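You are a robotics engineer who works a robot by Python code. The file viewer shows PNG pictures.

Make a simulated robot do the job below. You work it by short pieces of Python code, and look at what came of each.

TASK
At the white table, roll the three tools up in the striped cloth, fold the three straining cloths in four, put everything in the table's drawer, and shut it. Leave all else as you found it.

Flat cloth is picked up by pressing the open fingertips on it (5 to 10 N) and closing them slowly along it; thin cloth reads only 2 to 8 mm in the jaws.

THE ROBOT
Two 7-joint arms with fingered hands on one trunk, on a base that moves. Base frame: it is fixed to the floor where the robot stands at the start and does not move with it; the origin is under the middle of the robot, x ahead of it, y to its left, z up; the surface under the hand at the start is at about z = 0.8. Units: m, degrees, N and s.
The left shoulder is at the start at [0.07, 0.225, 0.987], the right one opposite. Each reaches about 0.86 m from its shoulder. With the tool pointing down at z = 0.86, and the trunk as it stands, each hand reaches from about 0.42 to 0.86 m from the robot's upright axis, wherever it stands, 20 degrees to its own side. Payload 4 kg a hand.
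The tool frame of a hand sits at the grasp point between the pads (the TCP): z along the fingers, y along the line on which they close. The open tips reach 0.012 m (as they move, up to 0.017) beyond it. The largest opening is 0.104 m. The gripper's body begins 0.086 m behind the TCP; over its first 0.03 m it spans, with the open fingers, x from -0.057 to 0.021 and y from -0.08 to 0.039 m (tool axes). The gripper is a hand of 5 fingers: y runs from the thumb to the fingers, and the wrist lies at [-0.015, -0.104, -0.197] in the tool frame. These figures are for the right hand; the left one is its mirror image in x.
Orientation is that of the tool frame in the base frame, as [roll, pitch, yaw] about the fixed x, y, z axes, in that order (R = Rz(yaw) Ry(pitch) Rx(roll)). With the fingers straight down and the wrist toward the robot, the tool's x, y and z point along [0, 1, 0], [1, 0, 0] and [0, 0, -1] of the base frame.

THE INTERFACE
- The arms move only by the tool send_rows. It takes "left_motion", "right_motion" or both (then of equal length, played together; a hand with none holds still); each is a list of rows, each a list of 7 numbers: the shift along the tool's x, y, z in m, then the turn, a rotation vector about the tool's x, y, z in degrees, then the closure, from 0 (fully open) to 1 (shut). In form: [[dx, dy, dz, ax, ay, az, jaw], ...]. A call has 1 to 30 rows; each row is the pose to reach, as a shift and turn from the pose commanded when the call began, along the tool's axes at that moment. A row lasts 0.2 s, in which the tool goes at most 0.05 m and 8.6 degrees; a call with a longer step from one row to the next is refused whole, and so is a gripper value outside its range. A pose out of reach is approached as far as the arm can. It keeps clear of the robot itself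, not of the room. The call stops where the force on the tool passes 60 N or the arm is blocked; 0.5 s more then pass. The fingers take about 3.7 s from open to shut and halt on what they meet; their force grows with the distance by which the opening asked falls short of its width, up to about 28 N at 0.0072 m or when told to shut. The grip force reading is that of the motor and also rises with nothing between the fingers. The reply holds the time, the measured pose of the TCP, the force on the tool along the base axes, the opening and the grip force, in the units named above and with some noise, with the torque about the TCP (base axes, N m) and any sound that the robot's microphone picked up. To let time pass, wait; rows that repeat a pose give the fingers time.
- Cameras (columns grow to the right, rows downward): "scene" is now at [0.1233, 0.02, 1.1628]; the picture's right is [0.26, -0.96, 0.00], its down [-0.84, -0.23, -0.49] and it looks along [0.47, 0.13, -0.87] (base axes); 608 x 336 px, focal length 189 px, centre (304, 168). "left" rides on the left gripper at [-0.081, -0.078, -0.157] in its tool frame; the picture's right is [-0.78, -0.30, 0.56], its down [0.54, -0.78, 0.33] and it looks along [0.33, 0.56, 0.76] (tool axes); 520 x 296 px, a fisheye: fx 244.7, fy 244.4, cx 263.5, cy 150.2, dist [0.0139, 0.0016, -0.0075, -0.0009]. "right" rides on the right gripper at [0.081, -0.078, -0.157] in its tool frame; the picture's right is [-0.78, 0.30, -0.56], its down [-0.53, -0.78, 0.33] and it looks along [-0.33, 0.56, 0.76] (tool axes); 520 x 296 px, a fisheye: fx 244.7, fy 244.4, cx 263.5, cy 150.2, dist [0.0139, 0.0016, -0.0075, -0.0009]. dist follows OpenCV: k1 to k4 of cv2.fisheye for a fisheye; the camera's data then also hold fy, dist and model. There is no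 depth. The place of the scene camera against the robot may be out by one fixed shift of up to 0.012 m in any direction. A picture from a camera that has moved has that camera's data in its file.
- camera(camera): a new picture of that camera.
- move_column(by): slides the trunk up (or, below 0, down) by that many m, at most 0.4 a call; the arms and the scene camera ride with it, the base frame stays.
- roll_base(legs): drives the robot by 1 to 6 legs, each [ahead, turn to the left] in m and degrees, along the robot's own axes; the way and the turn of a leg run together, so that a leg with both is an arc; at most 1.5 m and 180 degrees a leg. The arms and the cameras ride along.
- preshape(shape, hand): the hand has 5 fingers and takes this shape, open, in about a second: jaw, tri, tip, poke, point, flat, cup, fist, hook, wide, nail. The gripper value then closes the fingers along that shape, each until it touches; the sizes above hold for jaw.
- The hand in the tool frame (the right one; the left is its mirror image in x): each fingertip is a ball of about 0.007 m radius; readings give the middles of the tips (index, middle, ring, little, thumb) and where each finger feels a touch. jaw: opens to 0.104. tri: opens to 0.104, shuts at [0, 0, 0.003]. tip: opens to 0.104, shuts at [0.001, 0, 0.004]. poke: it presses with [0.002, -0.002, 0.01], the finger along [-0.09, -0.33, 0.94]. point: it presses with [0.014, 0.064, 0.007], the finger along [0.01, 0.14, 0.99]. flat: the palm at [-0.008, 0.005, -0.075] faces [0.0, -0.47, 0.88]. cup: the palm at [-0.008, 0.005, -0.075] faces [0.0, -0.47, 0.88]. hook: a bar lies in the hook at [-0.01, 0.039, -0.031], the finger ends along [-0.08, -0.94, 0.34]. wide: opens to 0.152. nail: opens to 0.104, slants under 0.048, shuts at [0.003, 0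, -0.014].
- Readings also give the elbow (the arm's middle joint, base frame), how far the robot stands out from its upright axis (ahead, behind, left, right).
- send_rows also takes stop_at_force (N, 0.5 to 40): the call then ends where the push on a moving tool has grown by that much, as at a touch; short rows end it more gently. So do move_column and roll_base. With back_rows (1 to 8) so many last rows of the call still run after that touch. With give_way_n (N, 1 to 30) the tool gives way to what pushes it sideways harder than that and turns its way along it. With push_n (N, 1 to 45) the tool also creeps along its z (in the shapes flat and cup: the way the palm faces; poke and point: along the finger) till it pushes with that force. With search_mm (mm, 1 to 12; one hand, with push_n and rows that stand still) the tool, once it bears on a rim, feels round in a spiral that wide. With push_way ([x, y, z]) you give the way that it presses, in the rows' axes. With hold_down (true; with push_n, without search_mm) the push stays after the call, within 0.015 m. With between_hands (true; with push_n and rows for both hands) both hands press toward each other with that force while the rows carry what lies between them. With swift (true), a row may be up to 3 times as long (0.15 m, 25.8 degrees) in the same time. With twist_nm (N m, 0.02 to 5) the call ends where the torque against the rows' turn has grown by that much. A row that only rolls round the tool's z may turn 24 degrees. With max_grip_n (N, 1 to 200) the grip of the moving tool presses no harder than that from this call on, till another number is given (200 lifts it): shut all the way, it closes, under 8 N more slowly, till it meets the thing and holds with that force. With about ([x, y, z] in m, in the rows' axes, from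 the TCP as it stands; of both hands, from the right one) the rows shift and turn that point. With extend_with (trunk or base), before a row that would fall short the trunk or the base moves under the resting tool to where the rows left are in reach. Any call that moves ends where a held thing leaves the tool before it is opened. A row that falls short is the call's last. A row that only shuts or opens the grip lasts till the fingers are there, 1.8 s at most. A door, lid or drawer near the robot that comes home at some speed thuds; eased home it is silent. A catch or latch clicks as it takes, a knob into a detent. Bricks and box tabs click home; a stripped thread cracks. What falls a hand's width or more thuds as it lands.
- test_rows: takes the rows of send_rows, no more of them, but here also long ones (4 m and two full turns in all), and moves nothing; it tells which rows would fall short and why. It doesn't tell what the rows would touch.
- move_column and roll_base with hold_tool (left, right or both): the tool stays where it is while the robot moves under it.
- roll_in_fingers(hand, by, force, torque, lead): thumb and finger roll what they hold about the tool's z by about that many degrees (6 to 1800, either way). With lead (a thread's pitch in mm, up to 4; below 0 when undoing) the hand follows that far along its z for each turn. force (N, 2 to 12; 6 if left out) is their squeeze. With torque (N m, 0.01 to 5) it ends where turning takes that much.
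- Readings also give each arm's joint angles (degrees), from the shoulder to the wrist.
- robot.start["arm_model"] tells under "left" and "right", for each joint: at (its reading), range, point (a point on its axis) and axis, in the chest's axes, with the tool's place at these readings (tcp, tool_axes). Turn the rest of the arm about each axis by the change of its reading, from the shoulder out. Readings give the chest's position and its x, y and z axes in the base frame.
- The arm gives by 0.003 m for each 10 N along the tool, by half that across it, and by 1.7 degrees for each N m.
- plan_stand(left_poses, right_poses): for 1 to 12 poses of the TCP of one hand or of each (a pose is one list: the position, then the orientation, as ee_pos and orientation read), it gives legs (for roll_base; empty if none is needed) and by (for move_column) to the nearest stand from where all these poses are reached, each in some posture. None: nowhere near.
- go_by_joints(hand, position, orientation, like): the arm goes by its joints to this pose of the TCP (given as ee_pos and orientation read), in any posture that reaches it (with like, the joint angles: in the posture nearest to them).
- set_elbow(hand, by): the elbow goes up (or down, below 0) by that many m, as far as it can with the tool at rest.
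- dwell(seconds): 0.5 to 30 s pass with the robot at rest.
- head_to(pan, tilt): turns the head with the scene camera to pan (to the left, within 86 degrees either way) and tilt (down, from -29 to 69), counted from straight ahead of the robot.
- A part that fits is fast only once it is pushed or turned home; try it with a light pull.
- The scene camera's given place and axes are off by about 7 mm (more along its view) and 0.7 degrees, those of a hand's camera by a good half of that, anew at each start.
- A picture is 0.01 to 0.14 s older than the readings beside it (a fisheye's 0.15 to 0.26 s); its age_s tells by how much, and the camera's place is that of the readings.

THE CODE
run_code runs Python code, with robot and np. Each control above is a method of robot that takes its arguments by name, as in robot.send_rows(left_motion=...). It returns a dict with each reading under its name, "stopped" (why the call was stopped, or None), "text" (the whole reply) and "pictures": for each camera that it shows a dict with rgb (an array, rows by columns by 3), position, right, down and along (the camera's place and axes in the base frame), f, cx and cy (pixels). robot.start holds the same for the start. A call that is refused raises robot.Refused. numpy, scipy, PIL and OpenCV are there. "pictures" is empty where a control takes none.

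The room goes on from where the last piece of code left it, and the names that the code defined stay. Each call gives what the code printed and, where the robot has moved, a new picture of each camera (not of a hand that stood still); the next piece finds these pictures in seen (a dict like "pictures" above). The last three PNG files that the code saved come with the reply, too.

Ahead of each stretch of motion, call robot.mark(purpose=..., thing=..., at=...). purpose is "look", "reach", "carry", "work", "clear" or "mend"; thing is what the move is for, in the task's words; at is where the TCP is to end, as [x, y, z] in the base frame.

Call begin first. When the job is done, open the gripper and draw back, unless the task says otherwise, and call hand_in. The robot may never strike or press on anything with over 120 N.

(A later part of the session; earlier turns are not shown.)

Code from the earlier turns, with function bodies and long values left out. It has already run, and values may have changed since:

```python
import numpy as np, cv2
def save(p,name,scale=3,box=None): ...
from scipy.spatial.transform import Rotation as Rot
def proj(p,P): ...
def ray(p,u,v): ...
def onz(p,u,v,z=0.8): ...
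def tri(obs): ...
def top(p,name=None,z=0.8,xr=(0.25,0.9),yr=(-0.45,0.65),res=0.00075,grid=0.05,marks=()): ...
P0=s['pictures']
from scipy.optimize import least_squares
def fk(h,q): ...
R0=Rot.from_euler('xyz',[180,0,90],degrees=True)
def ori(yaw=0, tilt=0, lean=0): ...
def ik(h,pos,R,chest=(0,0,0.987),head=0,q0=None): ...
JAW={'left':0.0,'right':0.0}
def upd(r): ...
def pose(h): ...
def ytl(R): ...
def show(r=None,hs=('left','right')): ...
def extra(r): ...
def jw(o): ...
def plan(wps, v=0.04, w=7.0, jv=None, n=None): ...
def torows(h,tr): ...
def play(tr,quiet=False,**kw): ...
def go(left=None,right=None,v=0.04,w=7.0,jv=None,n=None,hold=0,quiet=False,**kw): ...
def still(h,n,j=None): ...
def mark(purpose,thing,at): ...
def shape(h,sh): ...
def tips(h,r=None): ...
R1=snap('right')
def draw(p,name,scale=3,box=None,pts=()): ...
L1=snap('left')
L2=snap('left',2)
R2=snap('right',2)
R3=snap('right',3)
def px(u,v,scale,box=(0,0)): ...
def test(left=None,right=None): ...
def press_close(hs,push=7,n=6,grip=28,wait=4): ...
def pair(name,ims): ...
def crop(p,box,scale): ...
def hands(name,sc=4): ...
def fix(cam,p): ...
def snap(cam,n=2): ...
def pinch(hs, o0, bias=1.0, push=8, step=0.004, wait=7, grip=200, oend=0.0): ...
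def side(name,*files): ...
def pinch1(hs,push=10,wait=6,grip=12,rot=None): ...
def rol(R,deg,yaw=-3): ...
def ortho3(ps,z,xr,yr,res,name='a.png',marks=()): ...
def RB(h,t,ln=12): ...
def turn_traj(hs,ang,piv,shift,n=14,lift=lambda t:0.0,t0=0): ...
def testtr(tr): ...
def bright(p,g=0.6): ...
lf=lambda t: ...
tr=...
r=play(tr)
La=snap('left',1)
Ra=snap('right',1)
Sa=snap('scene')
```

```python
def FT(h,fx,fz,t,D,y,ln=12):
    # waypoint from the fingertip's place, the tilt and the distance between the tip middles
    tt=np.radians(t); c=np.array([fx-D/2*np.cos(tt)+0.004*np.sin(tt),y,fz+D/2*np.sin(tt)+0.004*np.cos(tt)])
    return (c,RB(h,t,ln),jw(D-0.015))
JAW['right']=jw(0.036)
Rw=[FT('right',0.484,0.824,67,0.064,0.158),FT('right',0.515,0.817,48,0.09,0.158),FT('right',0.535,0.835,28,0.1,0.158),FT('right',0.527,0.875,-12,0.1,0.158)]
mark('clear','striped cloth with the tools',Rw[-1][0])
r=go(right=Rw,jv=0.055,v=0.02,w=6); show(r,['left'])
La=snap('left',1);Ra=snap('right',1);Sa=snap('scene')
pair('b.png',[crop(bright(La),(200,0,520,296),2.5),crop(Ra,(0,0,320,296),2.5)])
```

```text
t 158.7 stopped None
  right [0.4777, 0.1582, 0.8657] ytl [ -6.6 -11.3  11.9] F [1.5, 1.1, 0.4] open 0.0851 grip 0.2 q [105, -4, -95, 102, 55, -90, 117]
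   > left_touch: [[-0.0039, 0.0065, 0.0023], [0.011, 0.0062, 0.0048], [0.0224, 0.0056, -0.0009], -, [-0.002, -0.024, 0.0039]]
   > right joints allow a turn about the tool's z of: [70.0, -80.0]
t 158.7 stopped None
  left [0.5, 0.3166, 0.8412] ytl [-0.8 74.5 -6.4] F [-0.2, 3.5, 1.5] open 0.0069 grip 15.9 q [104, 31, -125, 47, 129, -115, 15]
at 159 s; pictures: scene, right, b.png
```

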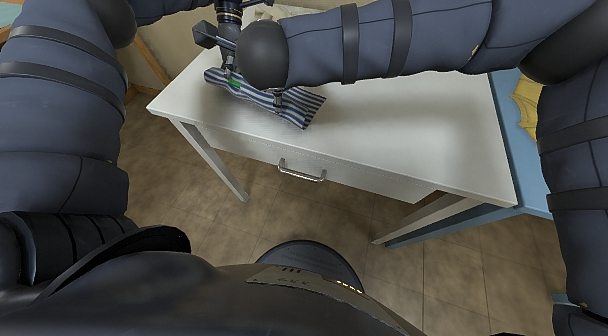

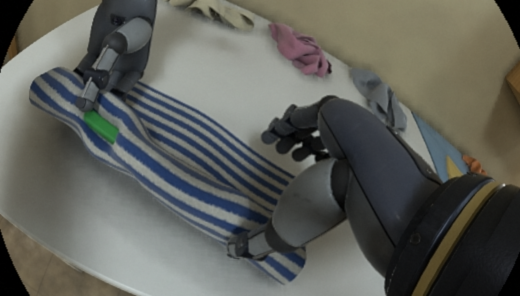

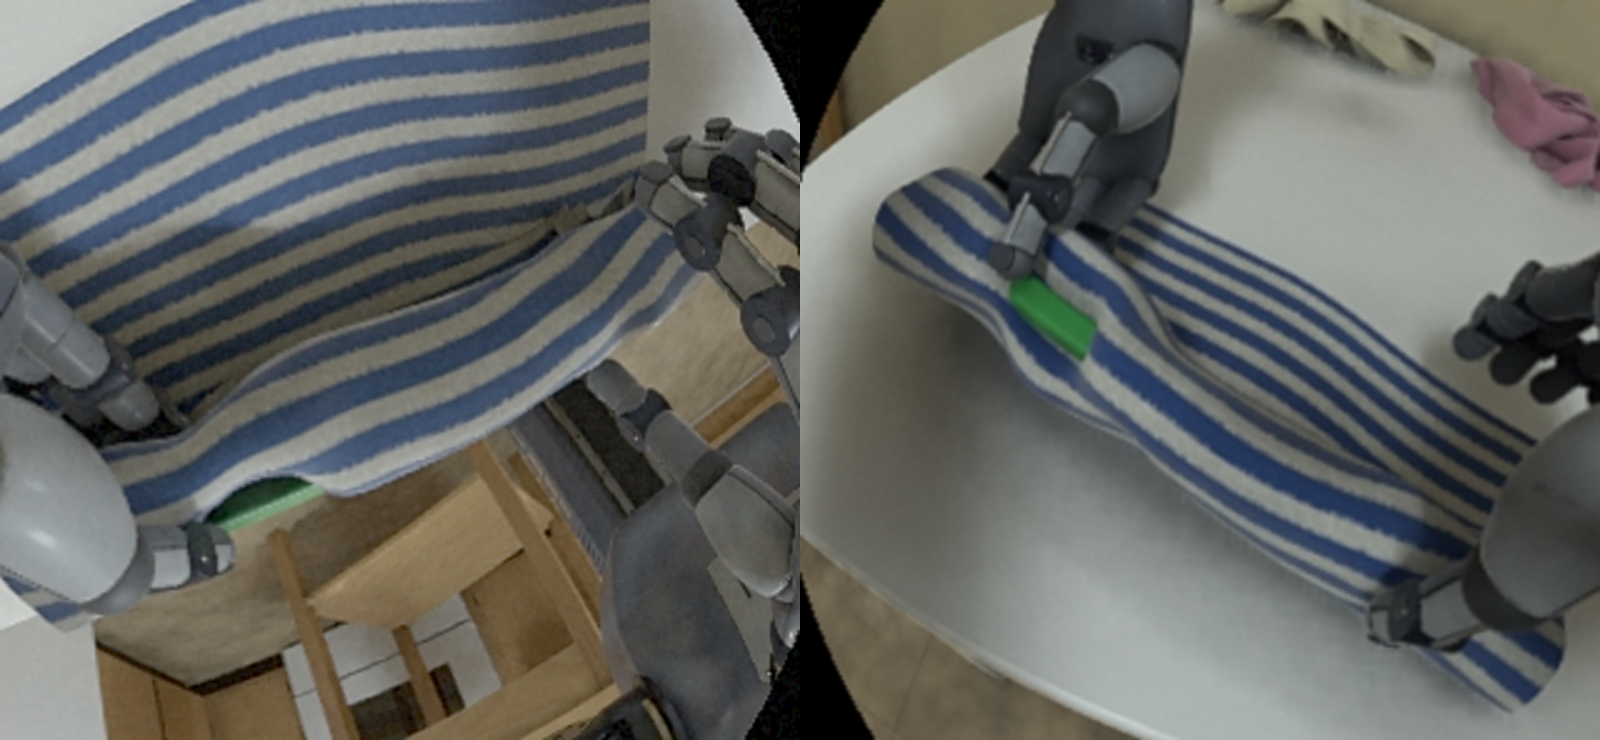

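```python
ortho3([bright(La),Ra],0.815,(0.38,0.66),(0.03,0.43),0.0005)
```

```text
at 159 s; pictures: a.png
```

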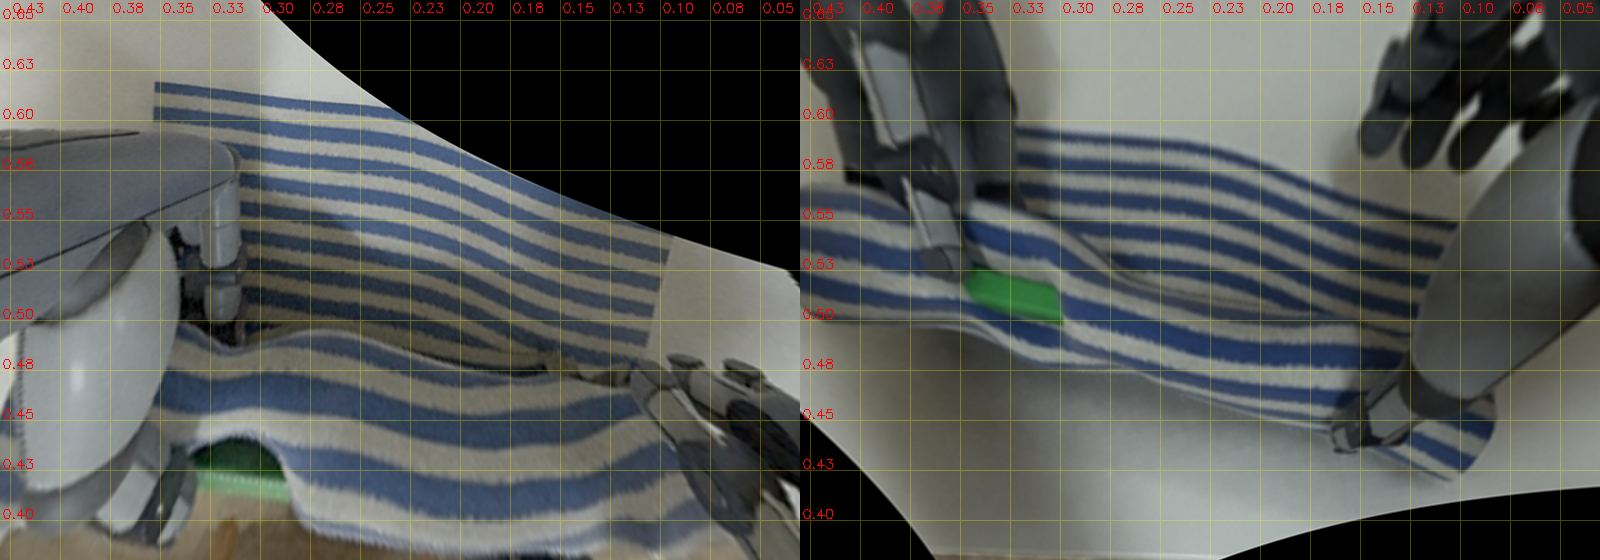

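```python
JAW['left']=jw(0.030)
Lw=[FT('left',0.503,0.823,68,0.058,0.317),FT('left',0.537,0.817,48,0.088,0.317),FT('left',0.557,0.835,28,0.1,0.317),FT('left',0.549,0.875,-12,0.1,0.317)]
mark('clear','striped cloth with the tools',Lw[-1][0])
r=go(left=Lw,jv=0.055,v=0.02,w=6)
La=snap('left',2);Ra=snap('right',2);Sa=snap('scene')
pair('b.png',[crop(La,(200,0,520,296),2.5),crop(Ra,(0,0,320,296),2.5)])
ortho3([La,Ra],0.815,(0.38,0.66),(0.03,0.43),0.0005)
```

```text
t 163.1 stopped None
  left [0.4996, 0.3172, 0.8693] ytl [ -6.7 -11.8 -12.4] F [2.0, -0.3, 1.4] open 0.0871 grip 0.2 q [125, 87, -117, 123, 79, -48, 38]
   > left joints allow a turn about the tool's z of: [200.0, -140.0]
at 163 s; pictures: scene, left, b.png, a.png
```

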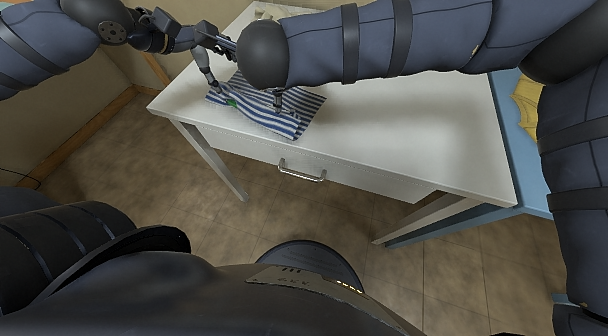

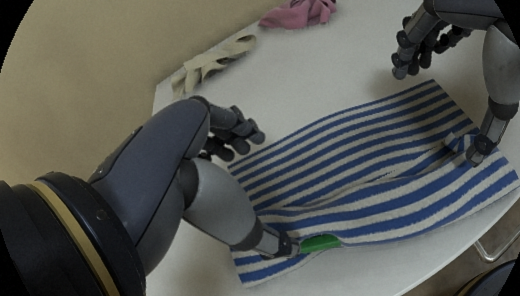

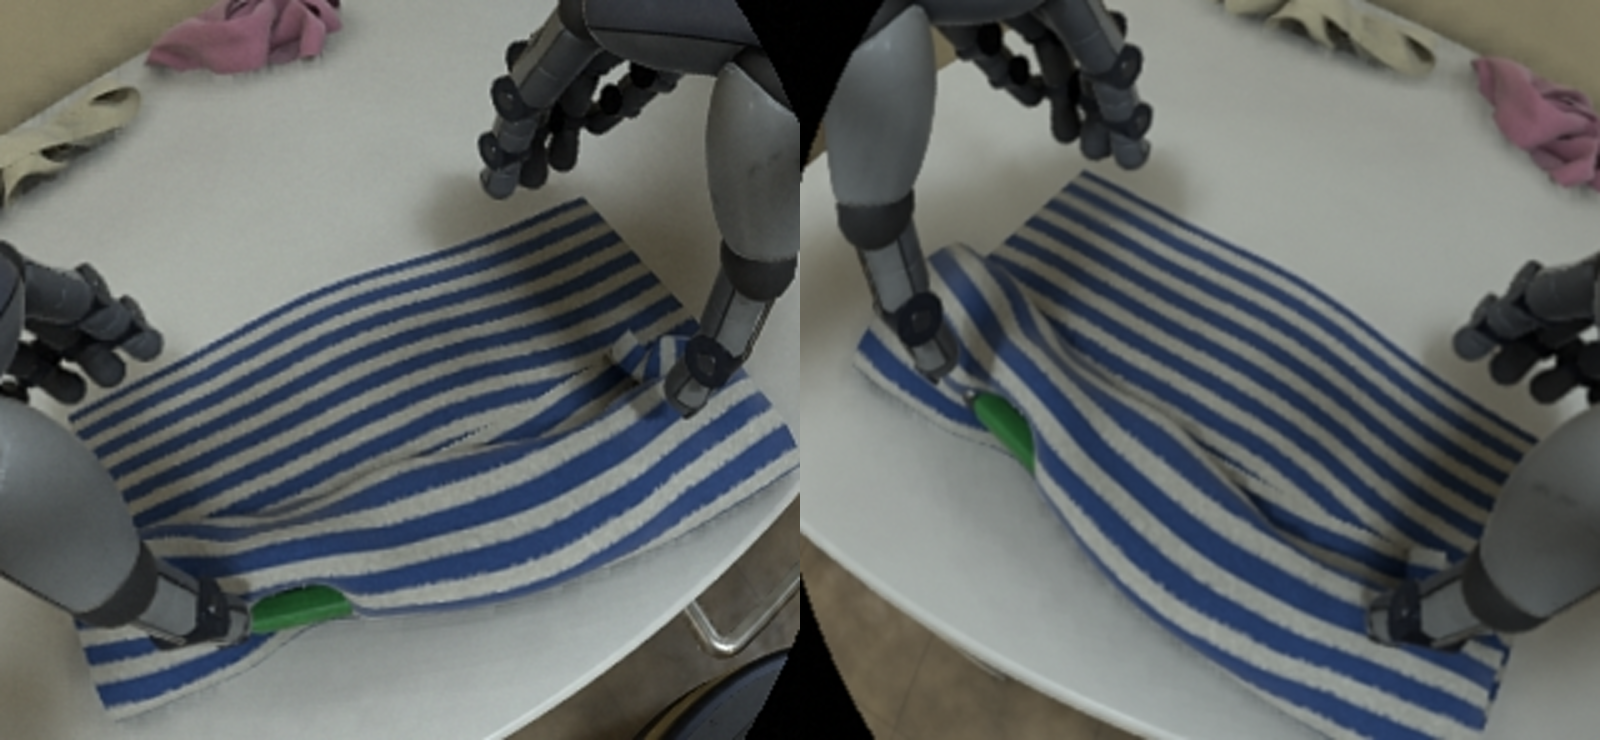

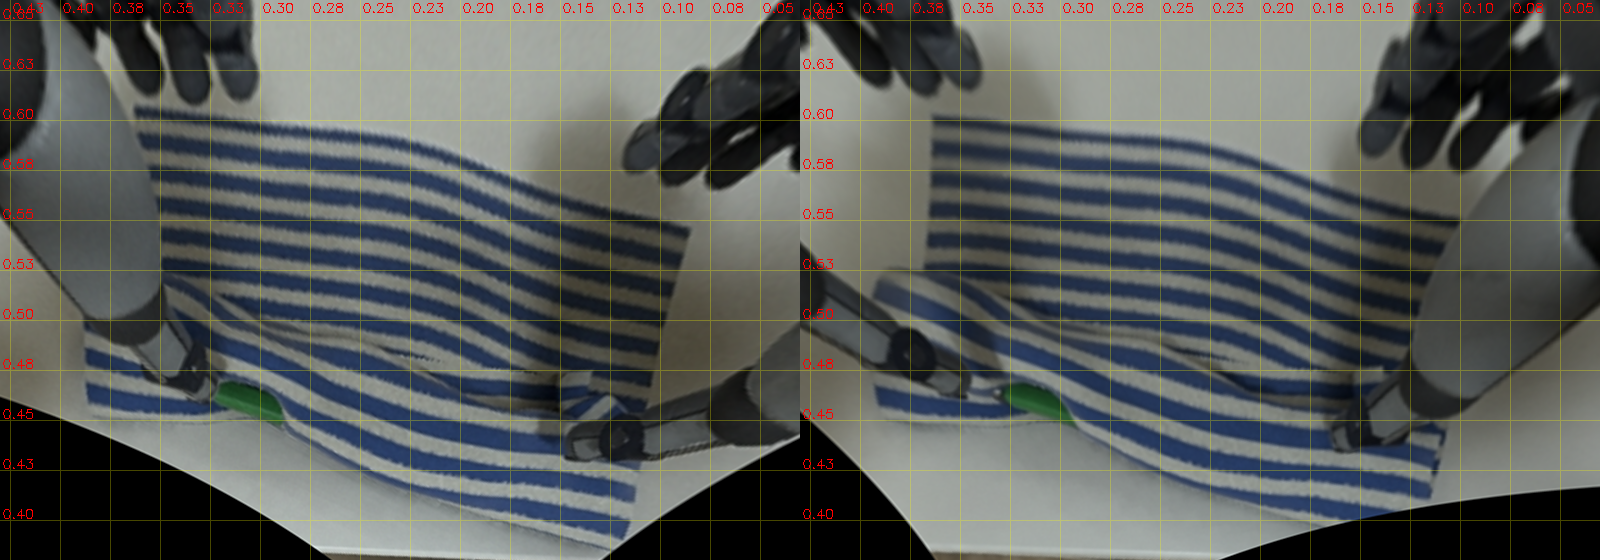

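```python
ortho3([La,Ra],0.802,(0.38,0.68),(0.03,0.43),0.0005)
```

```text
at 163 s; pictures: a.png
```

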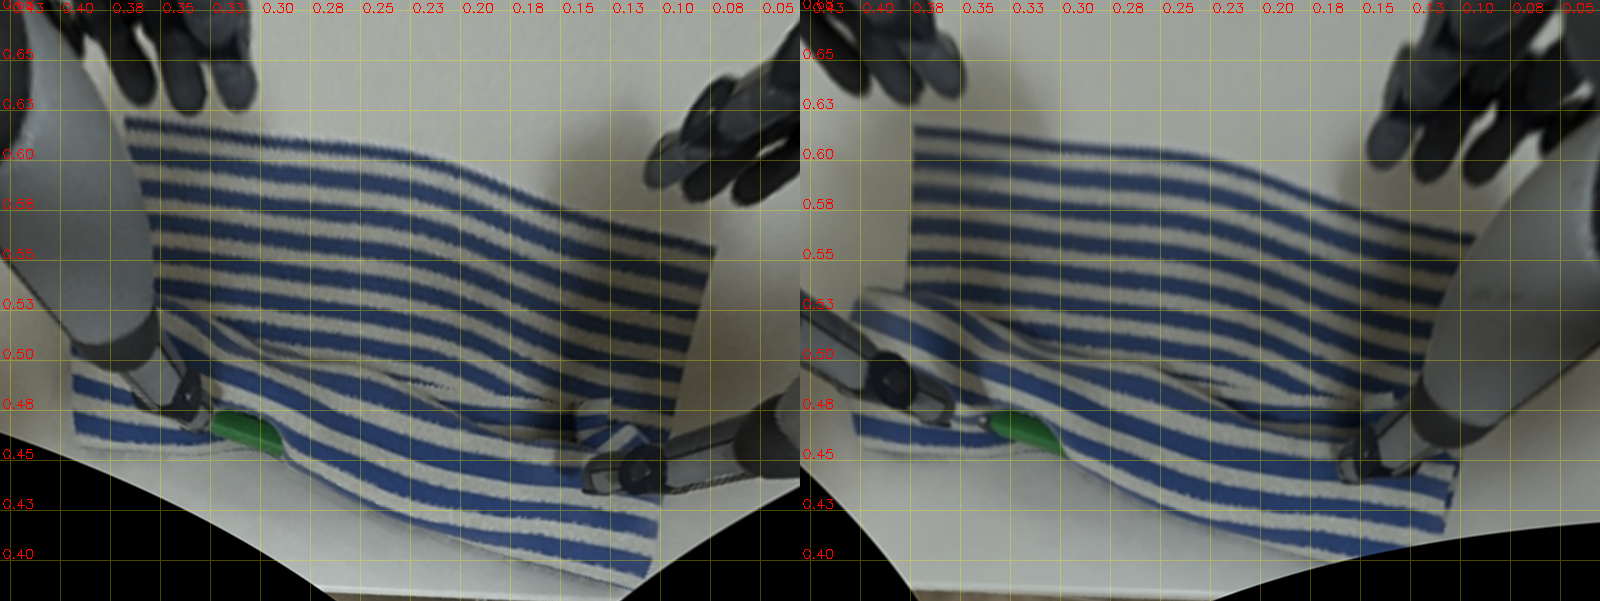

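```python
Lw=[([0.57,0.335,0.875],ori(-55,0,-3),jw(0.07)),([0.603,0.3295,0.83],ori(-95,1.2),jw(0.048))]
Rw=[([0.53,0.125,0.875],ori(40,0,3),jw(0.07)),([0.5535,0.118,0.835],ori(75,1.0),jw(0.048))]
test(left=Lw+[([0.66,0.33,0.83],rol(ori(-92),-15))],right=Rw+[([0.665,0.125,0.83],rol(ori(85),-15))])
mark('reach','striped cloth',[0.603,0.3295,0.812])
shape('left','tip'); shape('right','tip')
r=go(left=Lw,right=Rw,jv=0.055)
La=snap('left',2);Ra=snap('right',2)
ortho3([La,Ra],0.802,(0.48,0.68),(0.03,0.43),0.0005,marks=np.r_[tips('left')[[0,4]],tips('right')[[0,4]]])
```

```text
  every row is in reach
t 168.8 stopped None
  left [0.6028, 0.3294, 0.8296] ytl [-94.9   1.3   0.1] F [-0.4, 1.7, 3.7] open 0.0482 grip 0.1 q [102, 44, -108, 52, 138, -88, -90]
  right [0.5543, 0.1178, 0.8352] ytl [74.7  0.7 -0.1] F [0.6, 0.3, 0.7] open 0.0465 grip 0.1 q [91, 9, -83, 75, 95, -61, -10]
   > left joints allow a turn about the tool's z of: [30.0, -250.0]
   > right joints allow a turn about the tool's z of: [130.0, -60.0]
at 169 s; pictures: scene, right, left, a.png
```

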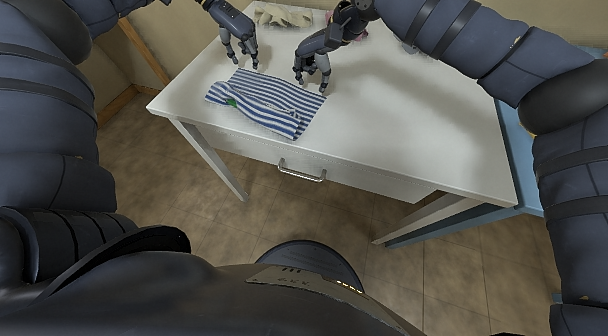

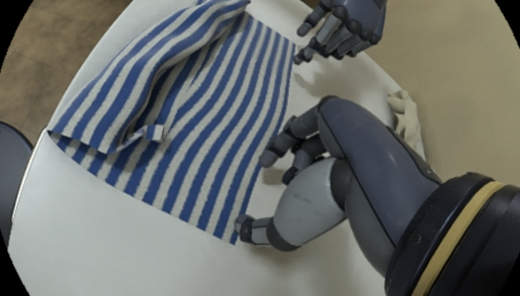

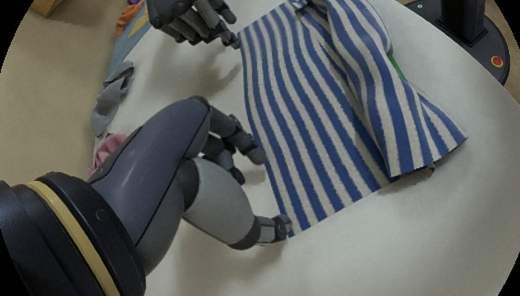

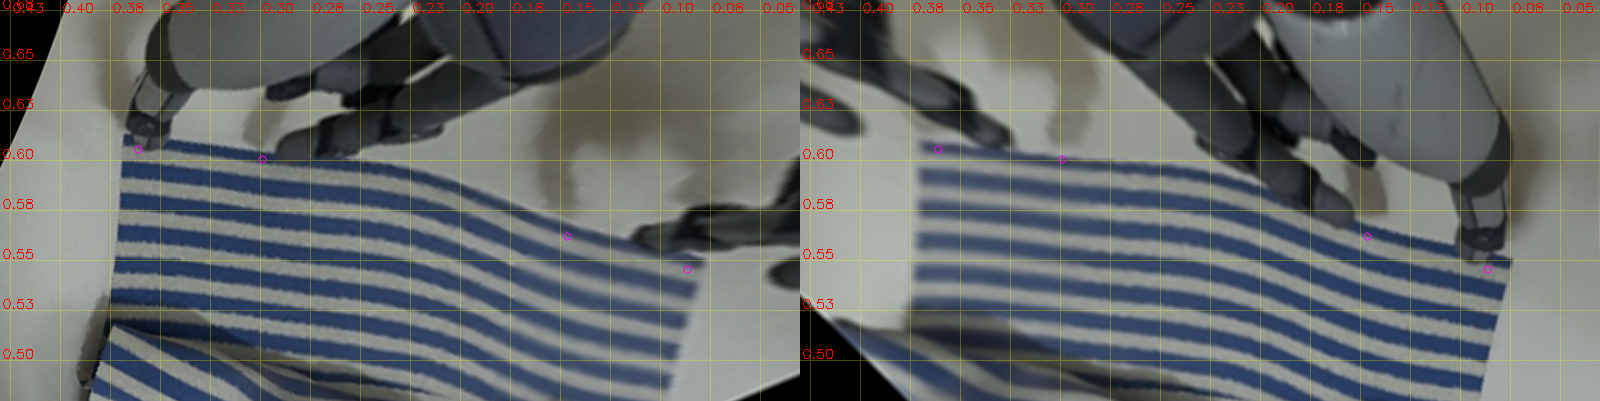

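```python
def drawc(p,box,scale,pts,rad=None):
    im=crop(p,box,scale).copy()
    for i,P in enumerate(pts):
        u,v=proj(p,P); rr=4 if rad is None else int(rad[i]/np.linalg.norm(P-p['position'])*p['f']*scale)
        cv2.circle(im,(int((u-box[0]+.5)*scale),int((v-box[1]+.5)*scale)),rr,(255,0,255),1)
    return im
tl=tips('left')[[0,4]]; trr=tips('right')[[0,4]]
pair('a.png',[drawc(bright(La),(225,125,315,255),7,tl,[0.007,0.008]),drawc(bright(Ra),(215,125,305,255),7,trr,[0.007,0.008])])
Sa=snap('scene',3)
pair('b.png',[drawc(bright(La),(200,10,270,70),8,trr,[0.007,0.008]),drawc(bright(Ra),(280,15,350,75),8,tl,[0.007,0.008]),drawc(Sa,(215,40,345,100),5,np.r_[tl,trr],[0.007,0.008]*2).repeat(1,0)[:300].copy().astype(np.uint8)[np.r_[0:300,[299]*180]]])
```

```text
at 169 s; pictures: a.png, b.png
```

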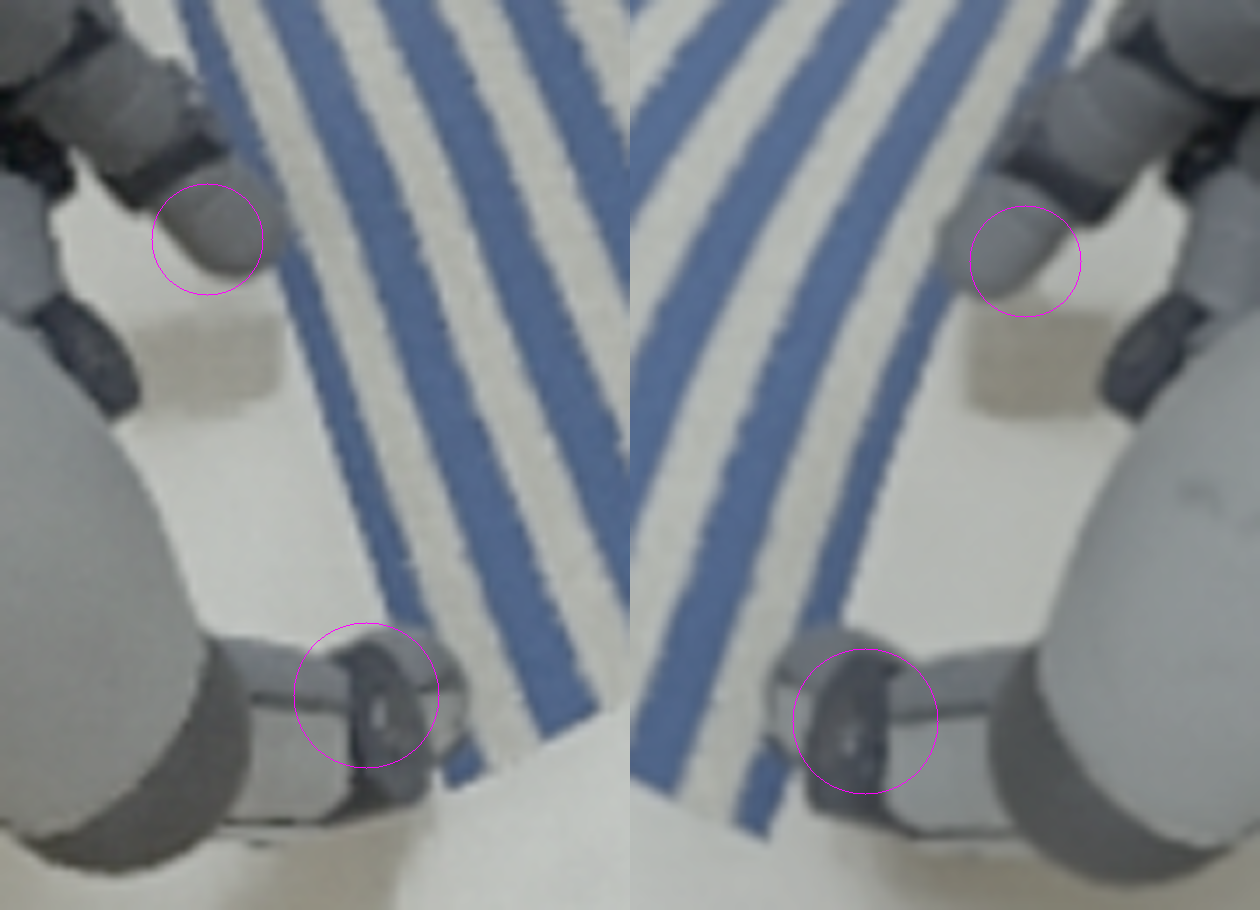

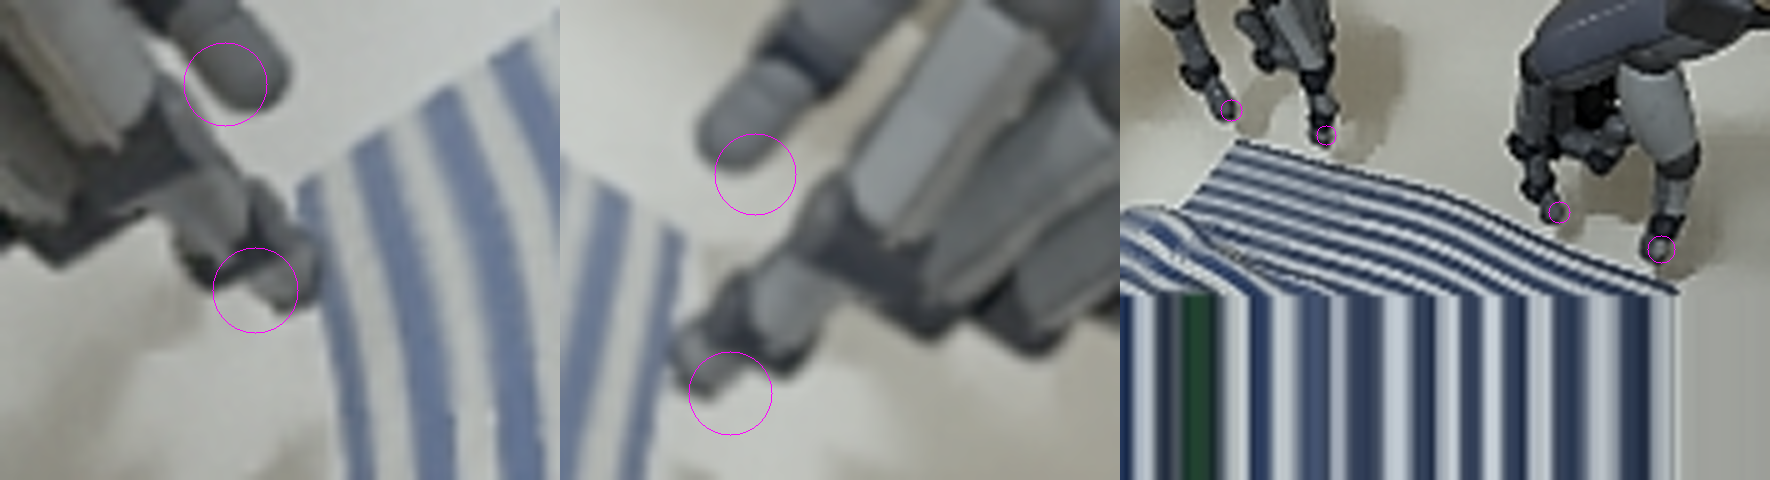

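```python
def axes(p): return np.stack([p['right'],p['down'],p['along']],1)
def unfix(cam,p):
    p=dict(p)
    if cam=='scene': p['position']=p['position']-np.array([0.003,0.003,0])
    else:
        sg=1 if cam=='right' else -1; p['position']=p['position']+0.0045*(0.30*sg*p['right']-0.78*p['down']+0.56*p['along'])
    return p
def moved(h,p,tcp,ytl_):
    p0,R0_=pose(h); R1_=Rot.from_euler('ZYX',ytl_,degrees=True)*R0; Q=R1_*R0_.inv(); q=dict(p)
    q['position']=np.array(tcp)+Q.apply(p['position']-p0)
    for k in('right','down','along'): q[k]=Q.apply(p[k])
    return q
Lp=moved('left',La,(0.4996,0.3172,0.8693),(-6.7,-11.8,-12.4)); Rp=moved('right',Ra,(0.4777,0.1582,0.8657),(-6.6,-11.3,11.9))
OBS=[]
def ob(cam,p,fid,W=None,uv=None,fx=False,w=1):
    if uv is None: uv=proj(p,np.array(W))
    OBS.append((cam,unfix(cam,p) if fx else p,fid,np.array(uv,float),w))
ob('left',P0['left'],'A',(0.7155,0.0628,0.8));ob('right',P0['right'],'A',(0.7155,0.0695,0.8));ob('scene',P0['scene'],'A',(0.7125,0.064,0.8));ob('right',R3,'A',(0.7164,0.0652,0.806))
ob('left',L1,'B',(0.7308,0.3704,0.808));ob('right',R2,'B',(0.7312,0.3712,0.803));ob('scene',P0['scene'],'B',(0.726,0.3665,0.8))
ob('right',R1,'C',(0.4084,0.0836,0.807));ob('left',L2,'C',(0.4104,0.0936,0.822));ob('scene',P0['scene'],'C',(0.406,0.086,0.8))
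ob('right',R2,'D',(0.428,0.3876,0.803));ob('scene',P0['scene'],'D',(0.42,0.386,0.8))
ob('left',La,'E',(0.613,0.368,0.802),fx=1);ob('right',Ra,'E',(0.6095,0.370,0.802),fx=1);ob('left',Lp,'E',(0.621,0.3675,0.802),fx=1);ob('right',Rp,'E',(0.6175,0.373,0.802),fx=1);ob('scene',Sa,'E',uv=(237.7,67.7),fx=1)
ob('left',La,'F',(0.5505,0.077,0.802),fx=1);ob('right',Ra,'F',(0.551,0.074,0.802),fx=1);ob('left',Lp,'F',(0.5565,0.072,0.802),fx=1);ob('scene',Sa,'F',uv=(326.1,98.1),fx=1)
KN={'li':tl[0],'lt':tl[1],'ri':trr[0],'rt':trr[1]}
for cam,p,f,uv in [('left',La,'li',px(235,224,7,(225,125))),('left',La,'lt',px(396,695,7,(225,125))),('right',Ra,'ri',px(366,243,7,(215,125))),('right',Ra,'rt',px(208,700,7,(215,125))),
  ('left',La,'rt',px(250,70,8,(200,10))),('left',La,'ri',px(290,280,8,(200,10))),('right',Ra,'lt',px(178,130,8,(280,15))),('right',Ra,'li',px(148,362,8,(280,15))),
  ('scene',Sa,'lt',px(108,109,5,(215,40))),('scene',Sa,'li',px(203,137,5,(215,40))),('scene',Sa,'ri',px(431,211,5,(215,40))),('scene',Sa,'rt',px(538,251,5,(215,40)))]:
    ob(cam,p,f,uv=uv,fx=1,w=0.6)
def corr(p,x):
    q=dict(p); A=axes(p); q['position']=p['position']+A@x[:3]; B=A@Rot.from_rotvec(x[3:6]).as_matrix()
    q['right'],q['down'],q['along']=B[:,0],B[:,1],B[:,2]; return q
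cams=['left','right','scene']; F=list('ABCDEF')
def resid(x,pr=True):
    out=[]
    for cam,p,f,uv,w in OBS:
        i=cams.index(cam); P=KN[f] if f in KN else np.r_[x[18+2*F.index(f):20+2*F.index(f)],0.802]
        out+=list((proj(corr(p,x[6*i:6*i+6]),P)-uv)*w*(1.5 if cam=='scene' else 1))
    if pr:
        for i in range(3): out+=list(x[6*i:6*i+3]/(0.003 if i<2 else 0.006))+list(x[6*i+3:6*i+6]/np.radians(0.35 if i<2 else 0.6))
    return np.array(out)
x0=np.r_[np.zeros(18),0.712,0.066,0.727,0.37,0.406,0.086,0.424,0.387,0.613,0.37,0.553,0.075]
sol=least_squares(resid,x0); X=sol.x
for i,c in enumerate(cams): print(c,(X[6*i:6*i+3]*1000).round(1),np.degrees(X[6*i+3:6*i+6]).round(2))
print(X[18:].reshape(-1,2)); rs=resid(X,False).reshape(-1,2)
print([(o[0][0],o[2],tuple(e.round(1))) for o,e in zip(OBS,rs.tolist() and rs) if np.abs(e).max()>1.2], np.sqrt((rs**2).mean()))
```

```text
left [-2.2  3.7 -4.1] [-0.29  0.28 -0.28]
right [ 1.2  4.4 -2.6] [-0.46  0.13  0.2 ]
scene [ 1.2 -1.6 -0.9] [ 0.04 -0.07  0.08]
[[0.712 0.063]
 [0.727 0.367]
 [0.406 0.085]
 [0.423 0.386]
 [0.616 0.369]
 [0.555 0.072]]
[('r', 'A', (np.float64(1.6), np.float64(-0.3))), ('r', 'A', (np.float64(-1.3), np.float64(-0.1))), ('l', 'E', (np.float64(1.5), np.float64(1.2))), ('l', 'F', (np.float64(1.4), np.float64(1.0))), ('l', 'lt', (np.float64(-0.7), np.float64(-1.2))), ('l', 'ri', (np.float64(-1.2), np.float64(0.1))), ('r', 'lt', (np.float64(-0.2), np.float64(1.7)))] 0.6541063130658411
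at 169 s; pictures: none, as the robot has not moved
```

```python
CAL={c:X[6*i:6*i+6].copy() for i,c in enumerate(cams)}
def fix(cam,p): return corr(p,CAL[cam])
mark('reach','striped cloth',[0.599,0.329,0.812])
r=go(left=[([0.599,0.329,0.8165],ori(-95,1.2))],v=0.012,quiet=True)
r=pinch1(['left'],wait=7,grip=10)
La=snap('left',1);Ra=snap('right',1);Sa=snap('scene')
pair('a.png',[crop(La,(200,120,350,270),4),crop(Ra,(230,0,380,150),4)])
top(Ra,'b.png',z=0.802,xr=(0.48,0.68),yr=(0.03,0.43),res=0.0005,grid=0.025,marks=tips('right')[[0,4]])
```

```text
t 175.7 stopped None
  left [0.5992, 0.3279, 0.8109] ytl [-94.8   1.1   0.3] F [-0.3, 0.9, 8.5] open 0.0116 grip 9.7 q [100, 45, -107, 54, 138, -86, -90]
   > left joints allow a turn about the tool's z of: [40.0, -260.0]
left [-0.0013, 0.0163, 0.0016] [-0.0008, 0.0058, 0.0] [1.15, 0.7, 8.77]
at 176 s; pictures: scene, left, a.png, b.png
```

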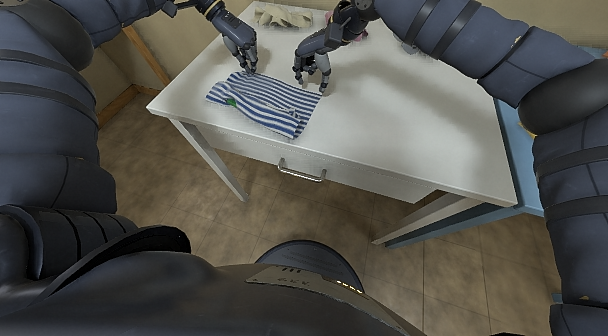

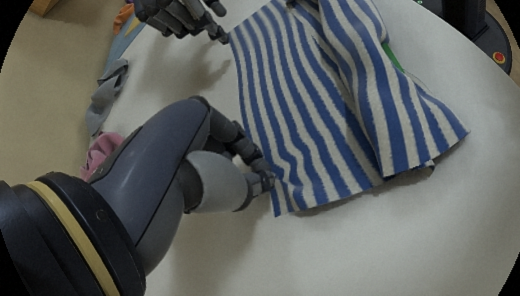

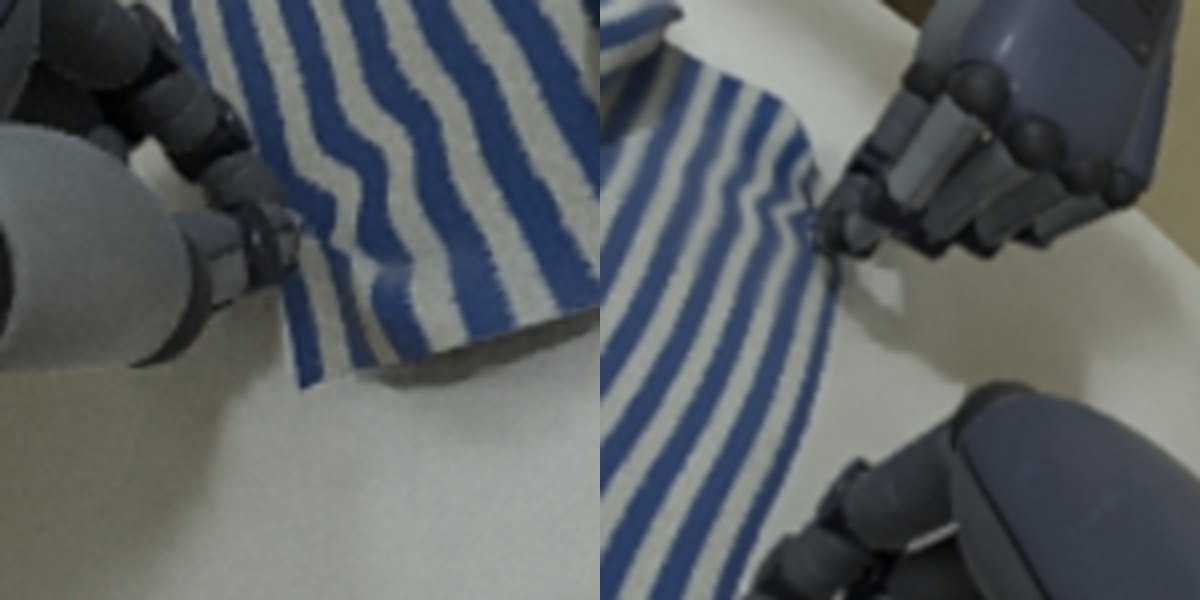

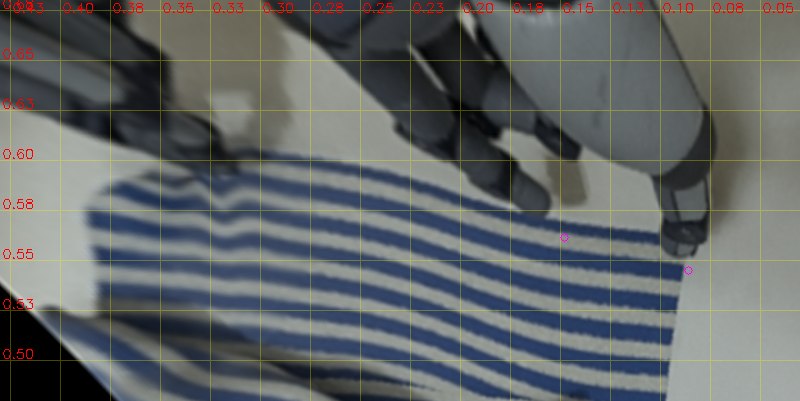

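```python
mark('mend','striped cloth',[0.595,0.33,0.812])
r=go(left=[([0.599,0.328,0.824],None,1.0),([0.597,0.333,0.83],ori(-92,0.3),jw(0.056))],jv=0.06)
La=snap('left',2);Ra=snap('right',2)
ortho3([La,Ra],0.802,(0.48,0.68),(0.03,0.43),0.0005,marks=np.r_[tips('left')[[0,4]],tips('right')[[0,4]]])
print(r['left_fingertips'])
```

```text
t 178.3 stopped None
  left [0.5971, 0.3346, 0.8269] ytl [-92.3   0.6  -0.2] F [2.0, 1.1, -1.4] open 0.0538 grip 0.1 q [102, 47, -106, 55, 137, -86, -87]
   > left joints allow a turn about the tool's z of: [40.0, -250.0]
[[-0.0003, 0.0349, 0.0036], [0.0097, -0.0038, -0.0469], [0.0254, -0.0068, -0.0548], [0.0363, -0.0081, -0.0621], [0.0, -0.0355, 0.003]]
at 178 s; pictures: scene, left, a.png
```

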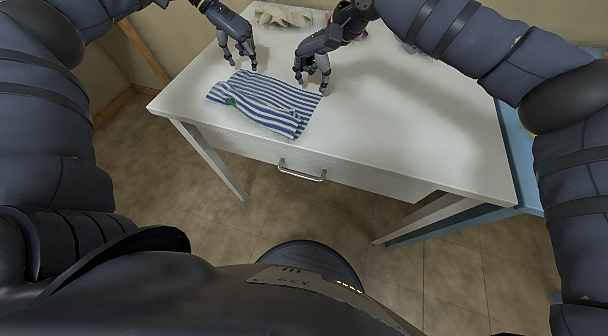

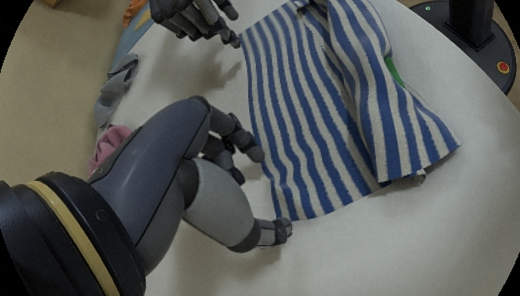

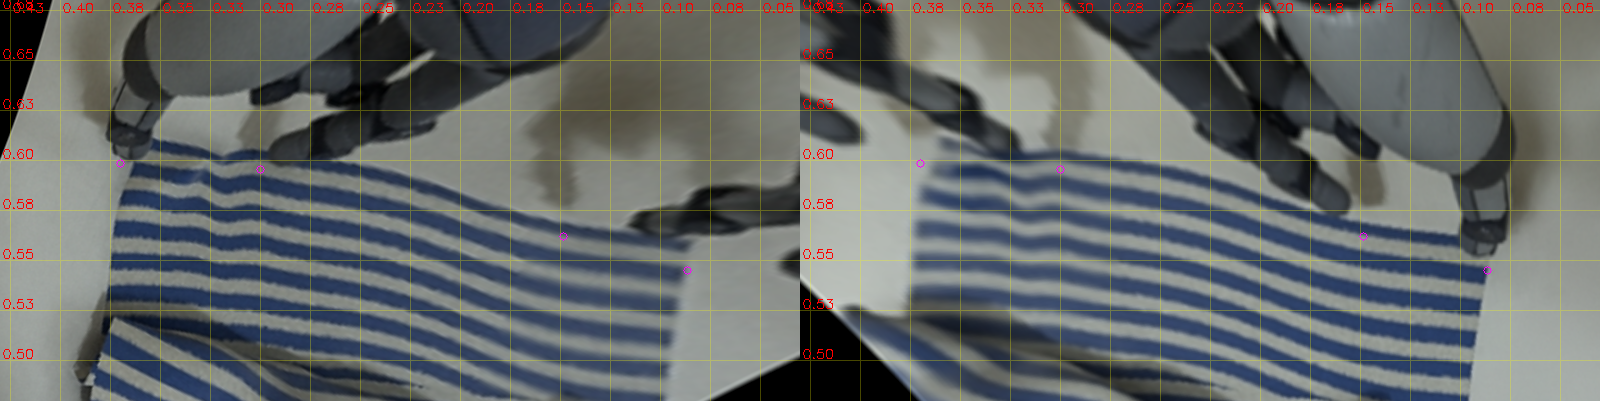

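```python
r=go(left=[([0.5915,0.3175,0.8215],ori(-96,0.2)),([0.5915,0.3175,0.8155],ori(-96,0.2))],v=0.012,quiet=True)
r=upd(robot.send_rows(left_motion=still('left',7),push_n=12)); show(r,['left']); extra(r); print(r['left_fingertips'][0],r['left_fingertips'][4],r['left_torque'])
r=pinch1(['left'],wait=0,grip=14,push=12)
La=snap('left',1);Ra=snap('right',1);Sa=snap('scene')
pair('a.png',[crop(La,(200,120,350,270),4),crop(Ra,(230,0,380,150),4)])
```

```text
t 181.2 stopped None
  left [0.5913, 0.3162, 0.8117] ytl [-96.   -0.1   0.4] F [2.3, 2.7, 11.8] open 0.0558 grip 0.1 q [99, 47, -104, 57, 137, -85, -89]
   > left joints allow a turn about the tool's z of: [50.0, -260.0]
[0.0004, 0.0339, 0.0042] [0.0, -0.0355, 0.003] [-0.1, 0.19, -0.03]
t 185.7 stopped None
  left [0.5913, 0.3154, 0.8115] ytl [-96.   -0.3   0.4] F [1.2, 2.1, 11.7] open 0.0073 grip 14.1 q [99, 47, -104, 57, 137, -85, -89]
   > left_touch: [[-0.0025, 0.0181, 0.012], -, -, -, -]
   > left joints allow a turn about the tool's z of: [50.0, -260.0]
left [-0.0002, 0.0173, 0.004] [-0.0013, 0.0022, 0.0014] [0.56, 2.32, 10.45]
at 186 s; pictures: scene, left, a.png
```

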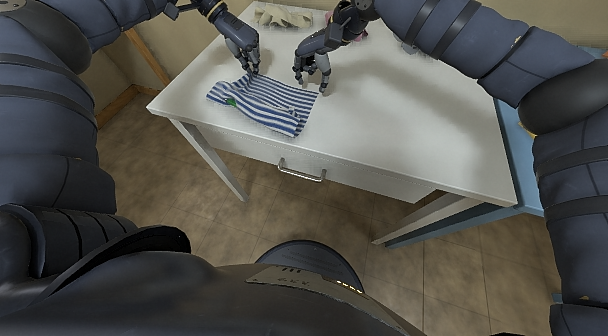

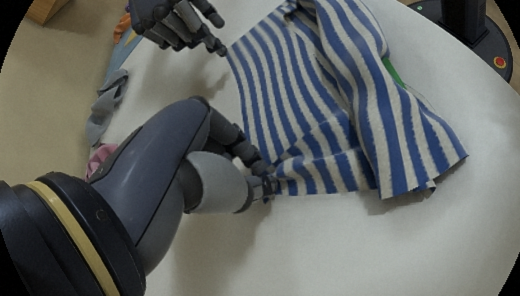

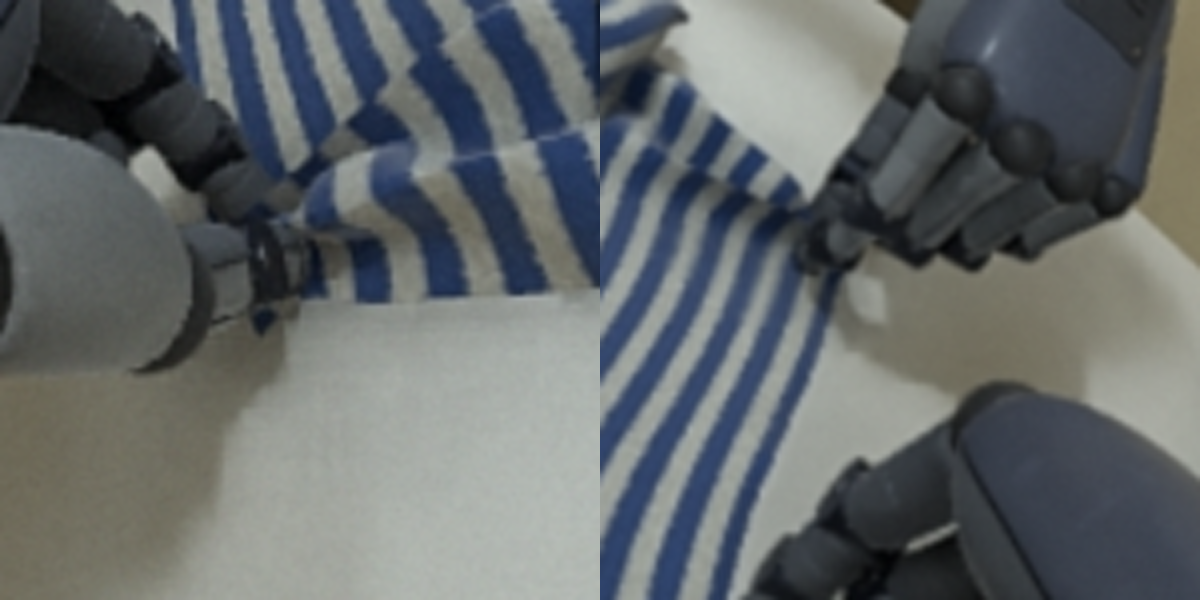

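```python
Ra=snap('right',2); La=snap('left',2)
ortho3([La,Ra],0.802,(0.48,0.68),(0.03,0.43),0.0005,marks=np.r_[tips('left')[[0,4]],tips('right')[[0,4]]])
```

```text
at 186 s; pictures: a.png
```

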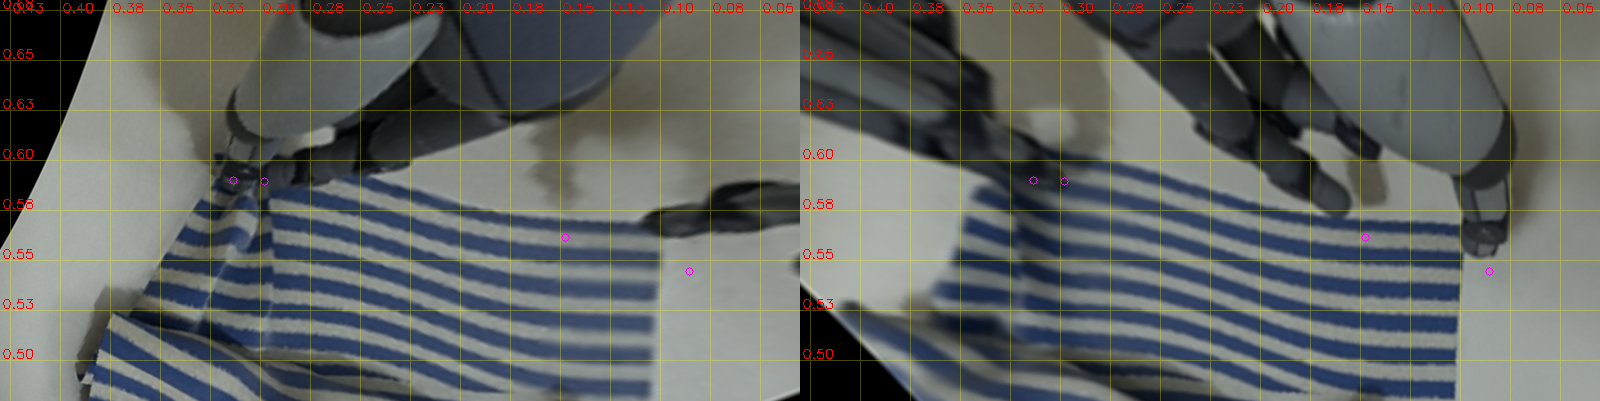

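```python
mark('reach','striped cloth',[0.555,0.1405,0.812])
r=go(right=[([0.555,0.138,0.825],ori(84,0.2),jw(0.053)),([0.555,0.1405,0.8155],ori(85,0.2))],v=0.012,quiet=True)
r=upd(robot.send_rows(right_motion=still('right',7),push_n=12)); show(r,['right']); extra(r); print(r['right_fingertips'][0],r['right_fingertips'][4],r['right_torque'])
r=go(left=[([0.592,0.303,0.826],None)],v=0.01); print(r['left_fingertips'][0],r['left_fingertips'][4])
r=pinch1(['right'],wait=0,grip=14,push=12)
La=snap('left',1);Ra=snap('right',1)
pair('a.png',[crop(La,(180,0,380,230),3),crop(Ra,(160,0,360,230),3)])
```

```text
t 189.1 stopped None
  right [0.5557, 0.142, 0.8121] ytl [84.9  0.  -0.3] F [1.8, 0.1, 11.6] open 0.0525 grip 0.0 q [88, 4, -82, 66, 99, -63, -26]
   > left_touch: [[-0.0018, 0.0175, 0.0117], -, -, -, -]
   > right_touch: [[0.0037, 0.0361, 0.012], -, -, -, -]
   > right joints allow a turn about the tool's z of: [120.0, -40.0]
[-0.0002, 0.0334, 0.0039] [0.0002, -0.0349, 0.0038] [-0.24, 0.16, 0.03]
t 190.8 stopped None
  left [0.5923, 0.3048, 0.8186] ytl [-96.    0.2   0.1] F [3.2, 0.9, -0.3] open 0.0069 grip 13.8 q [100, 46, -104, 58, 136, -85, -87]
   > right_touch: [[0.0029, 0.0359, 0.0124], -, -, -, -]
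   > left joints allow a turn about the tool's z of: [50.0, -260.0]
[-0.0002, 0.0173, 0.004] [-0.0007, 0.0013, 0.0021]
t 194.4 stopped None
  right [0.5562, 0.1415, 0.8111] ytl [85.   0.1 -0.1] F [0.7, -2.5, 10.1] open 0.0099 grip 14.3 q [87, 4, -81, 66, 99, -63, -26]
   > right joints allow a turn about the tool's z of: [120.0, -40.0]
right [0.0014, 0.0102, 0.0017] [0.0009, -0.0045, 0.0009] [0.64, -2.27, 9.99]
at 194 s; pictures: scene, right, left, a.png
```

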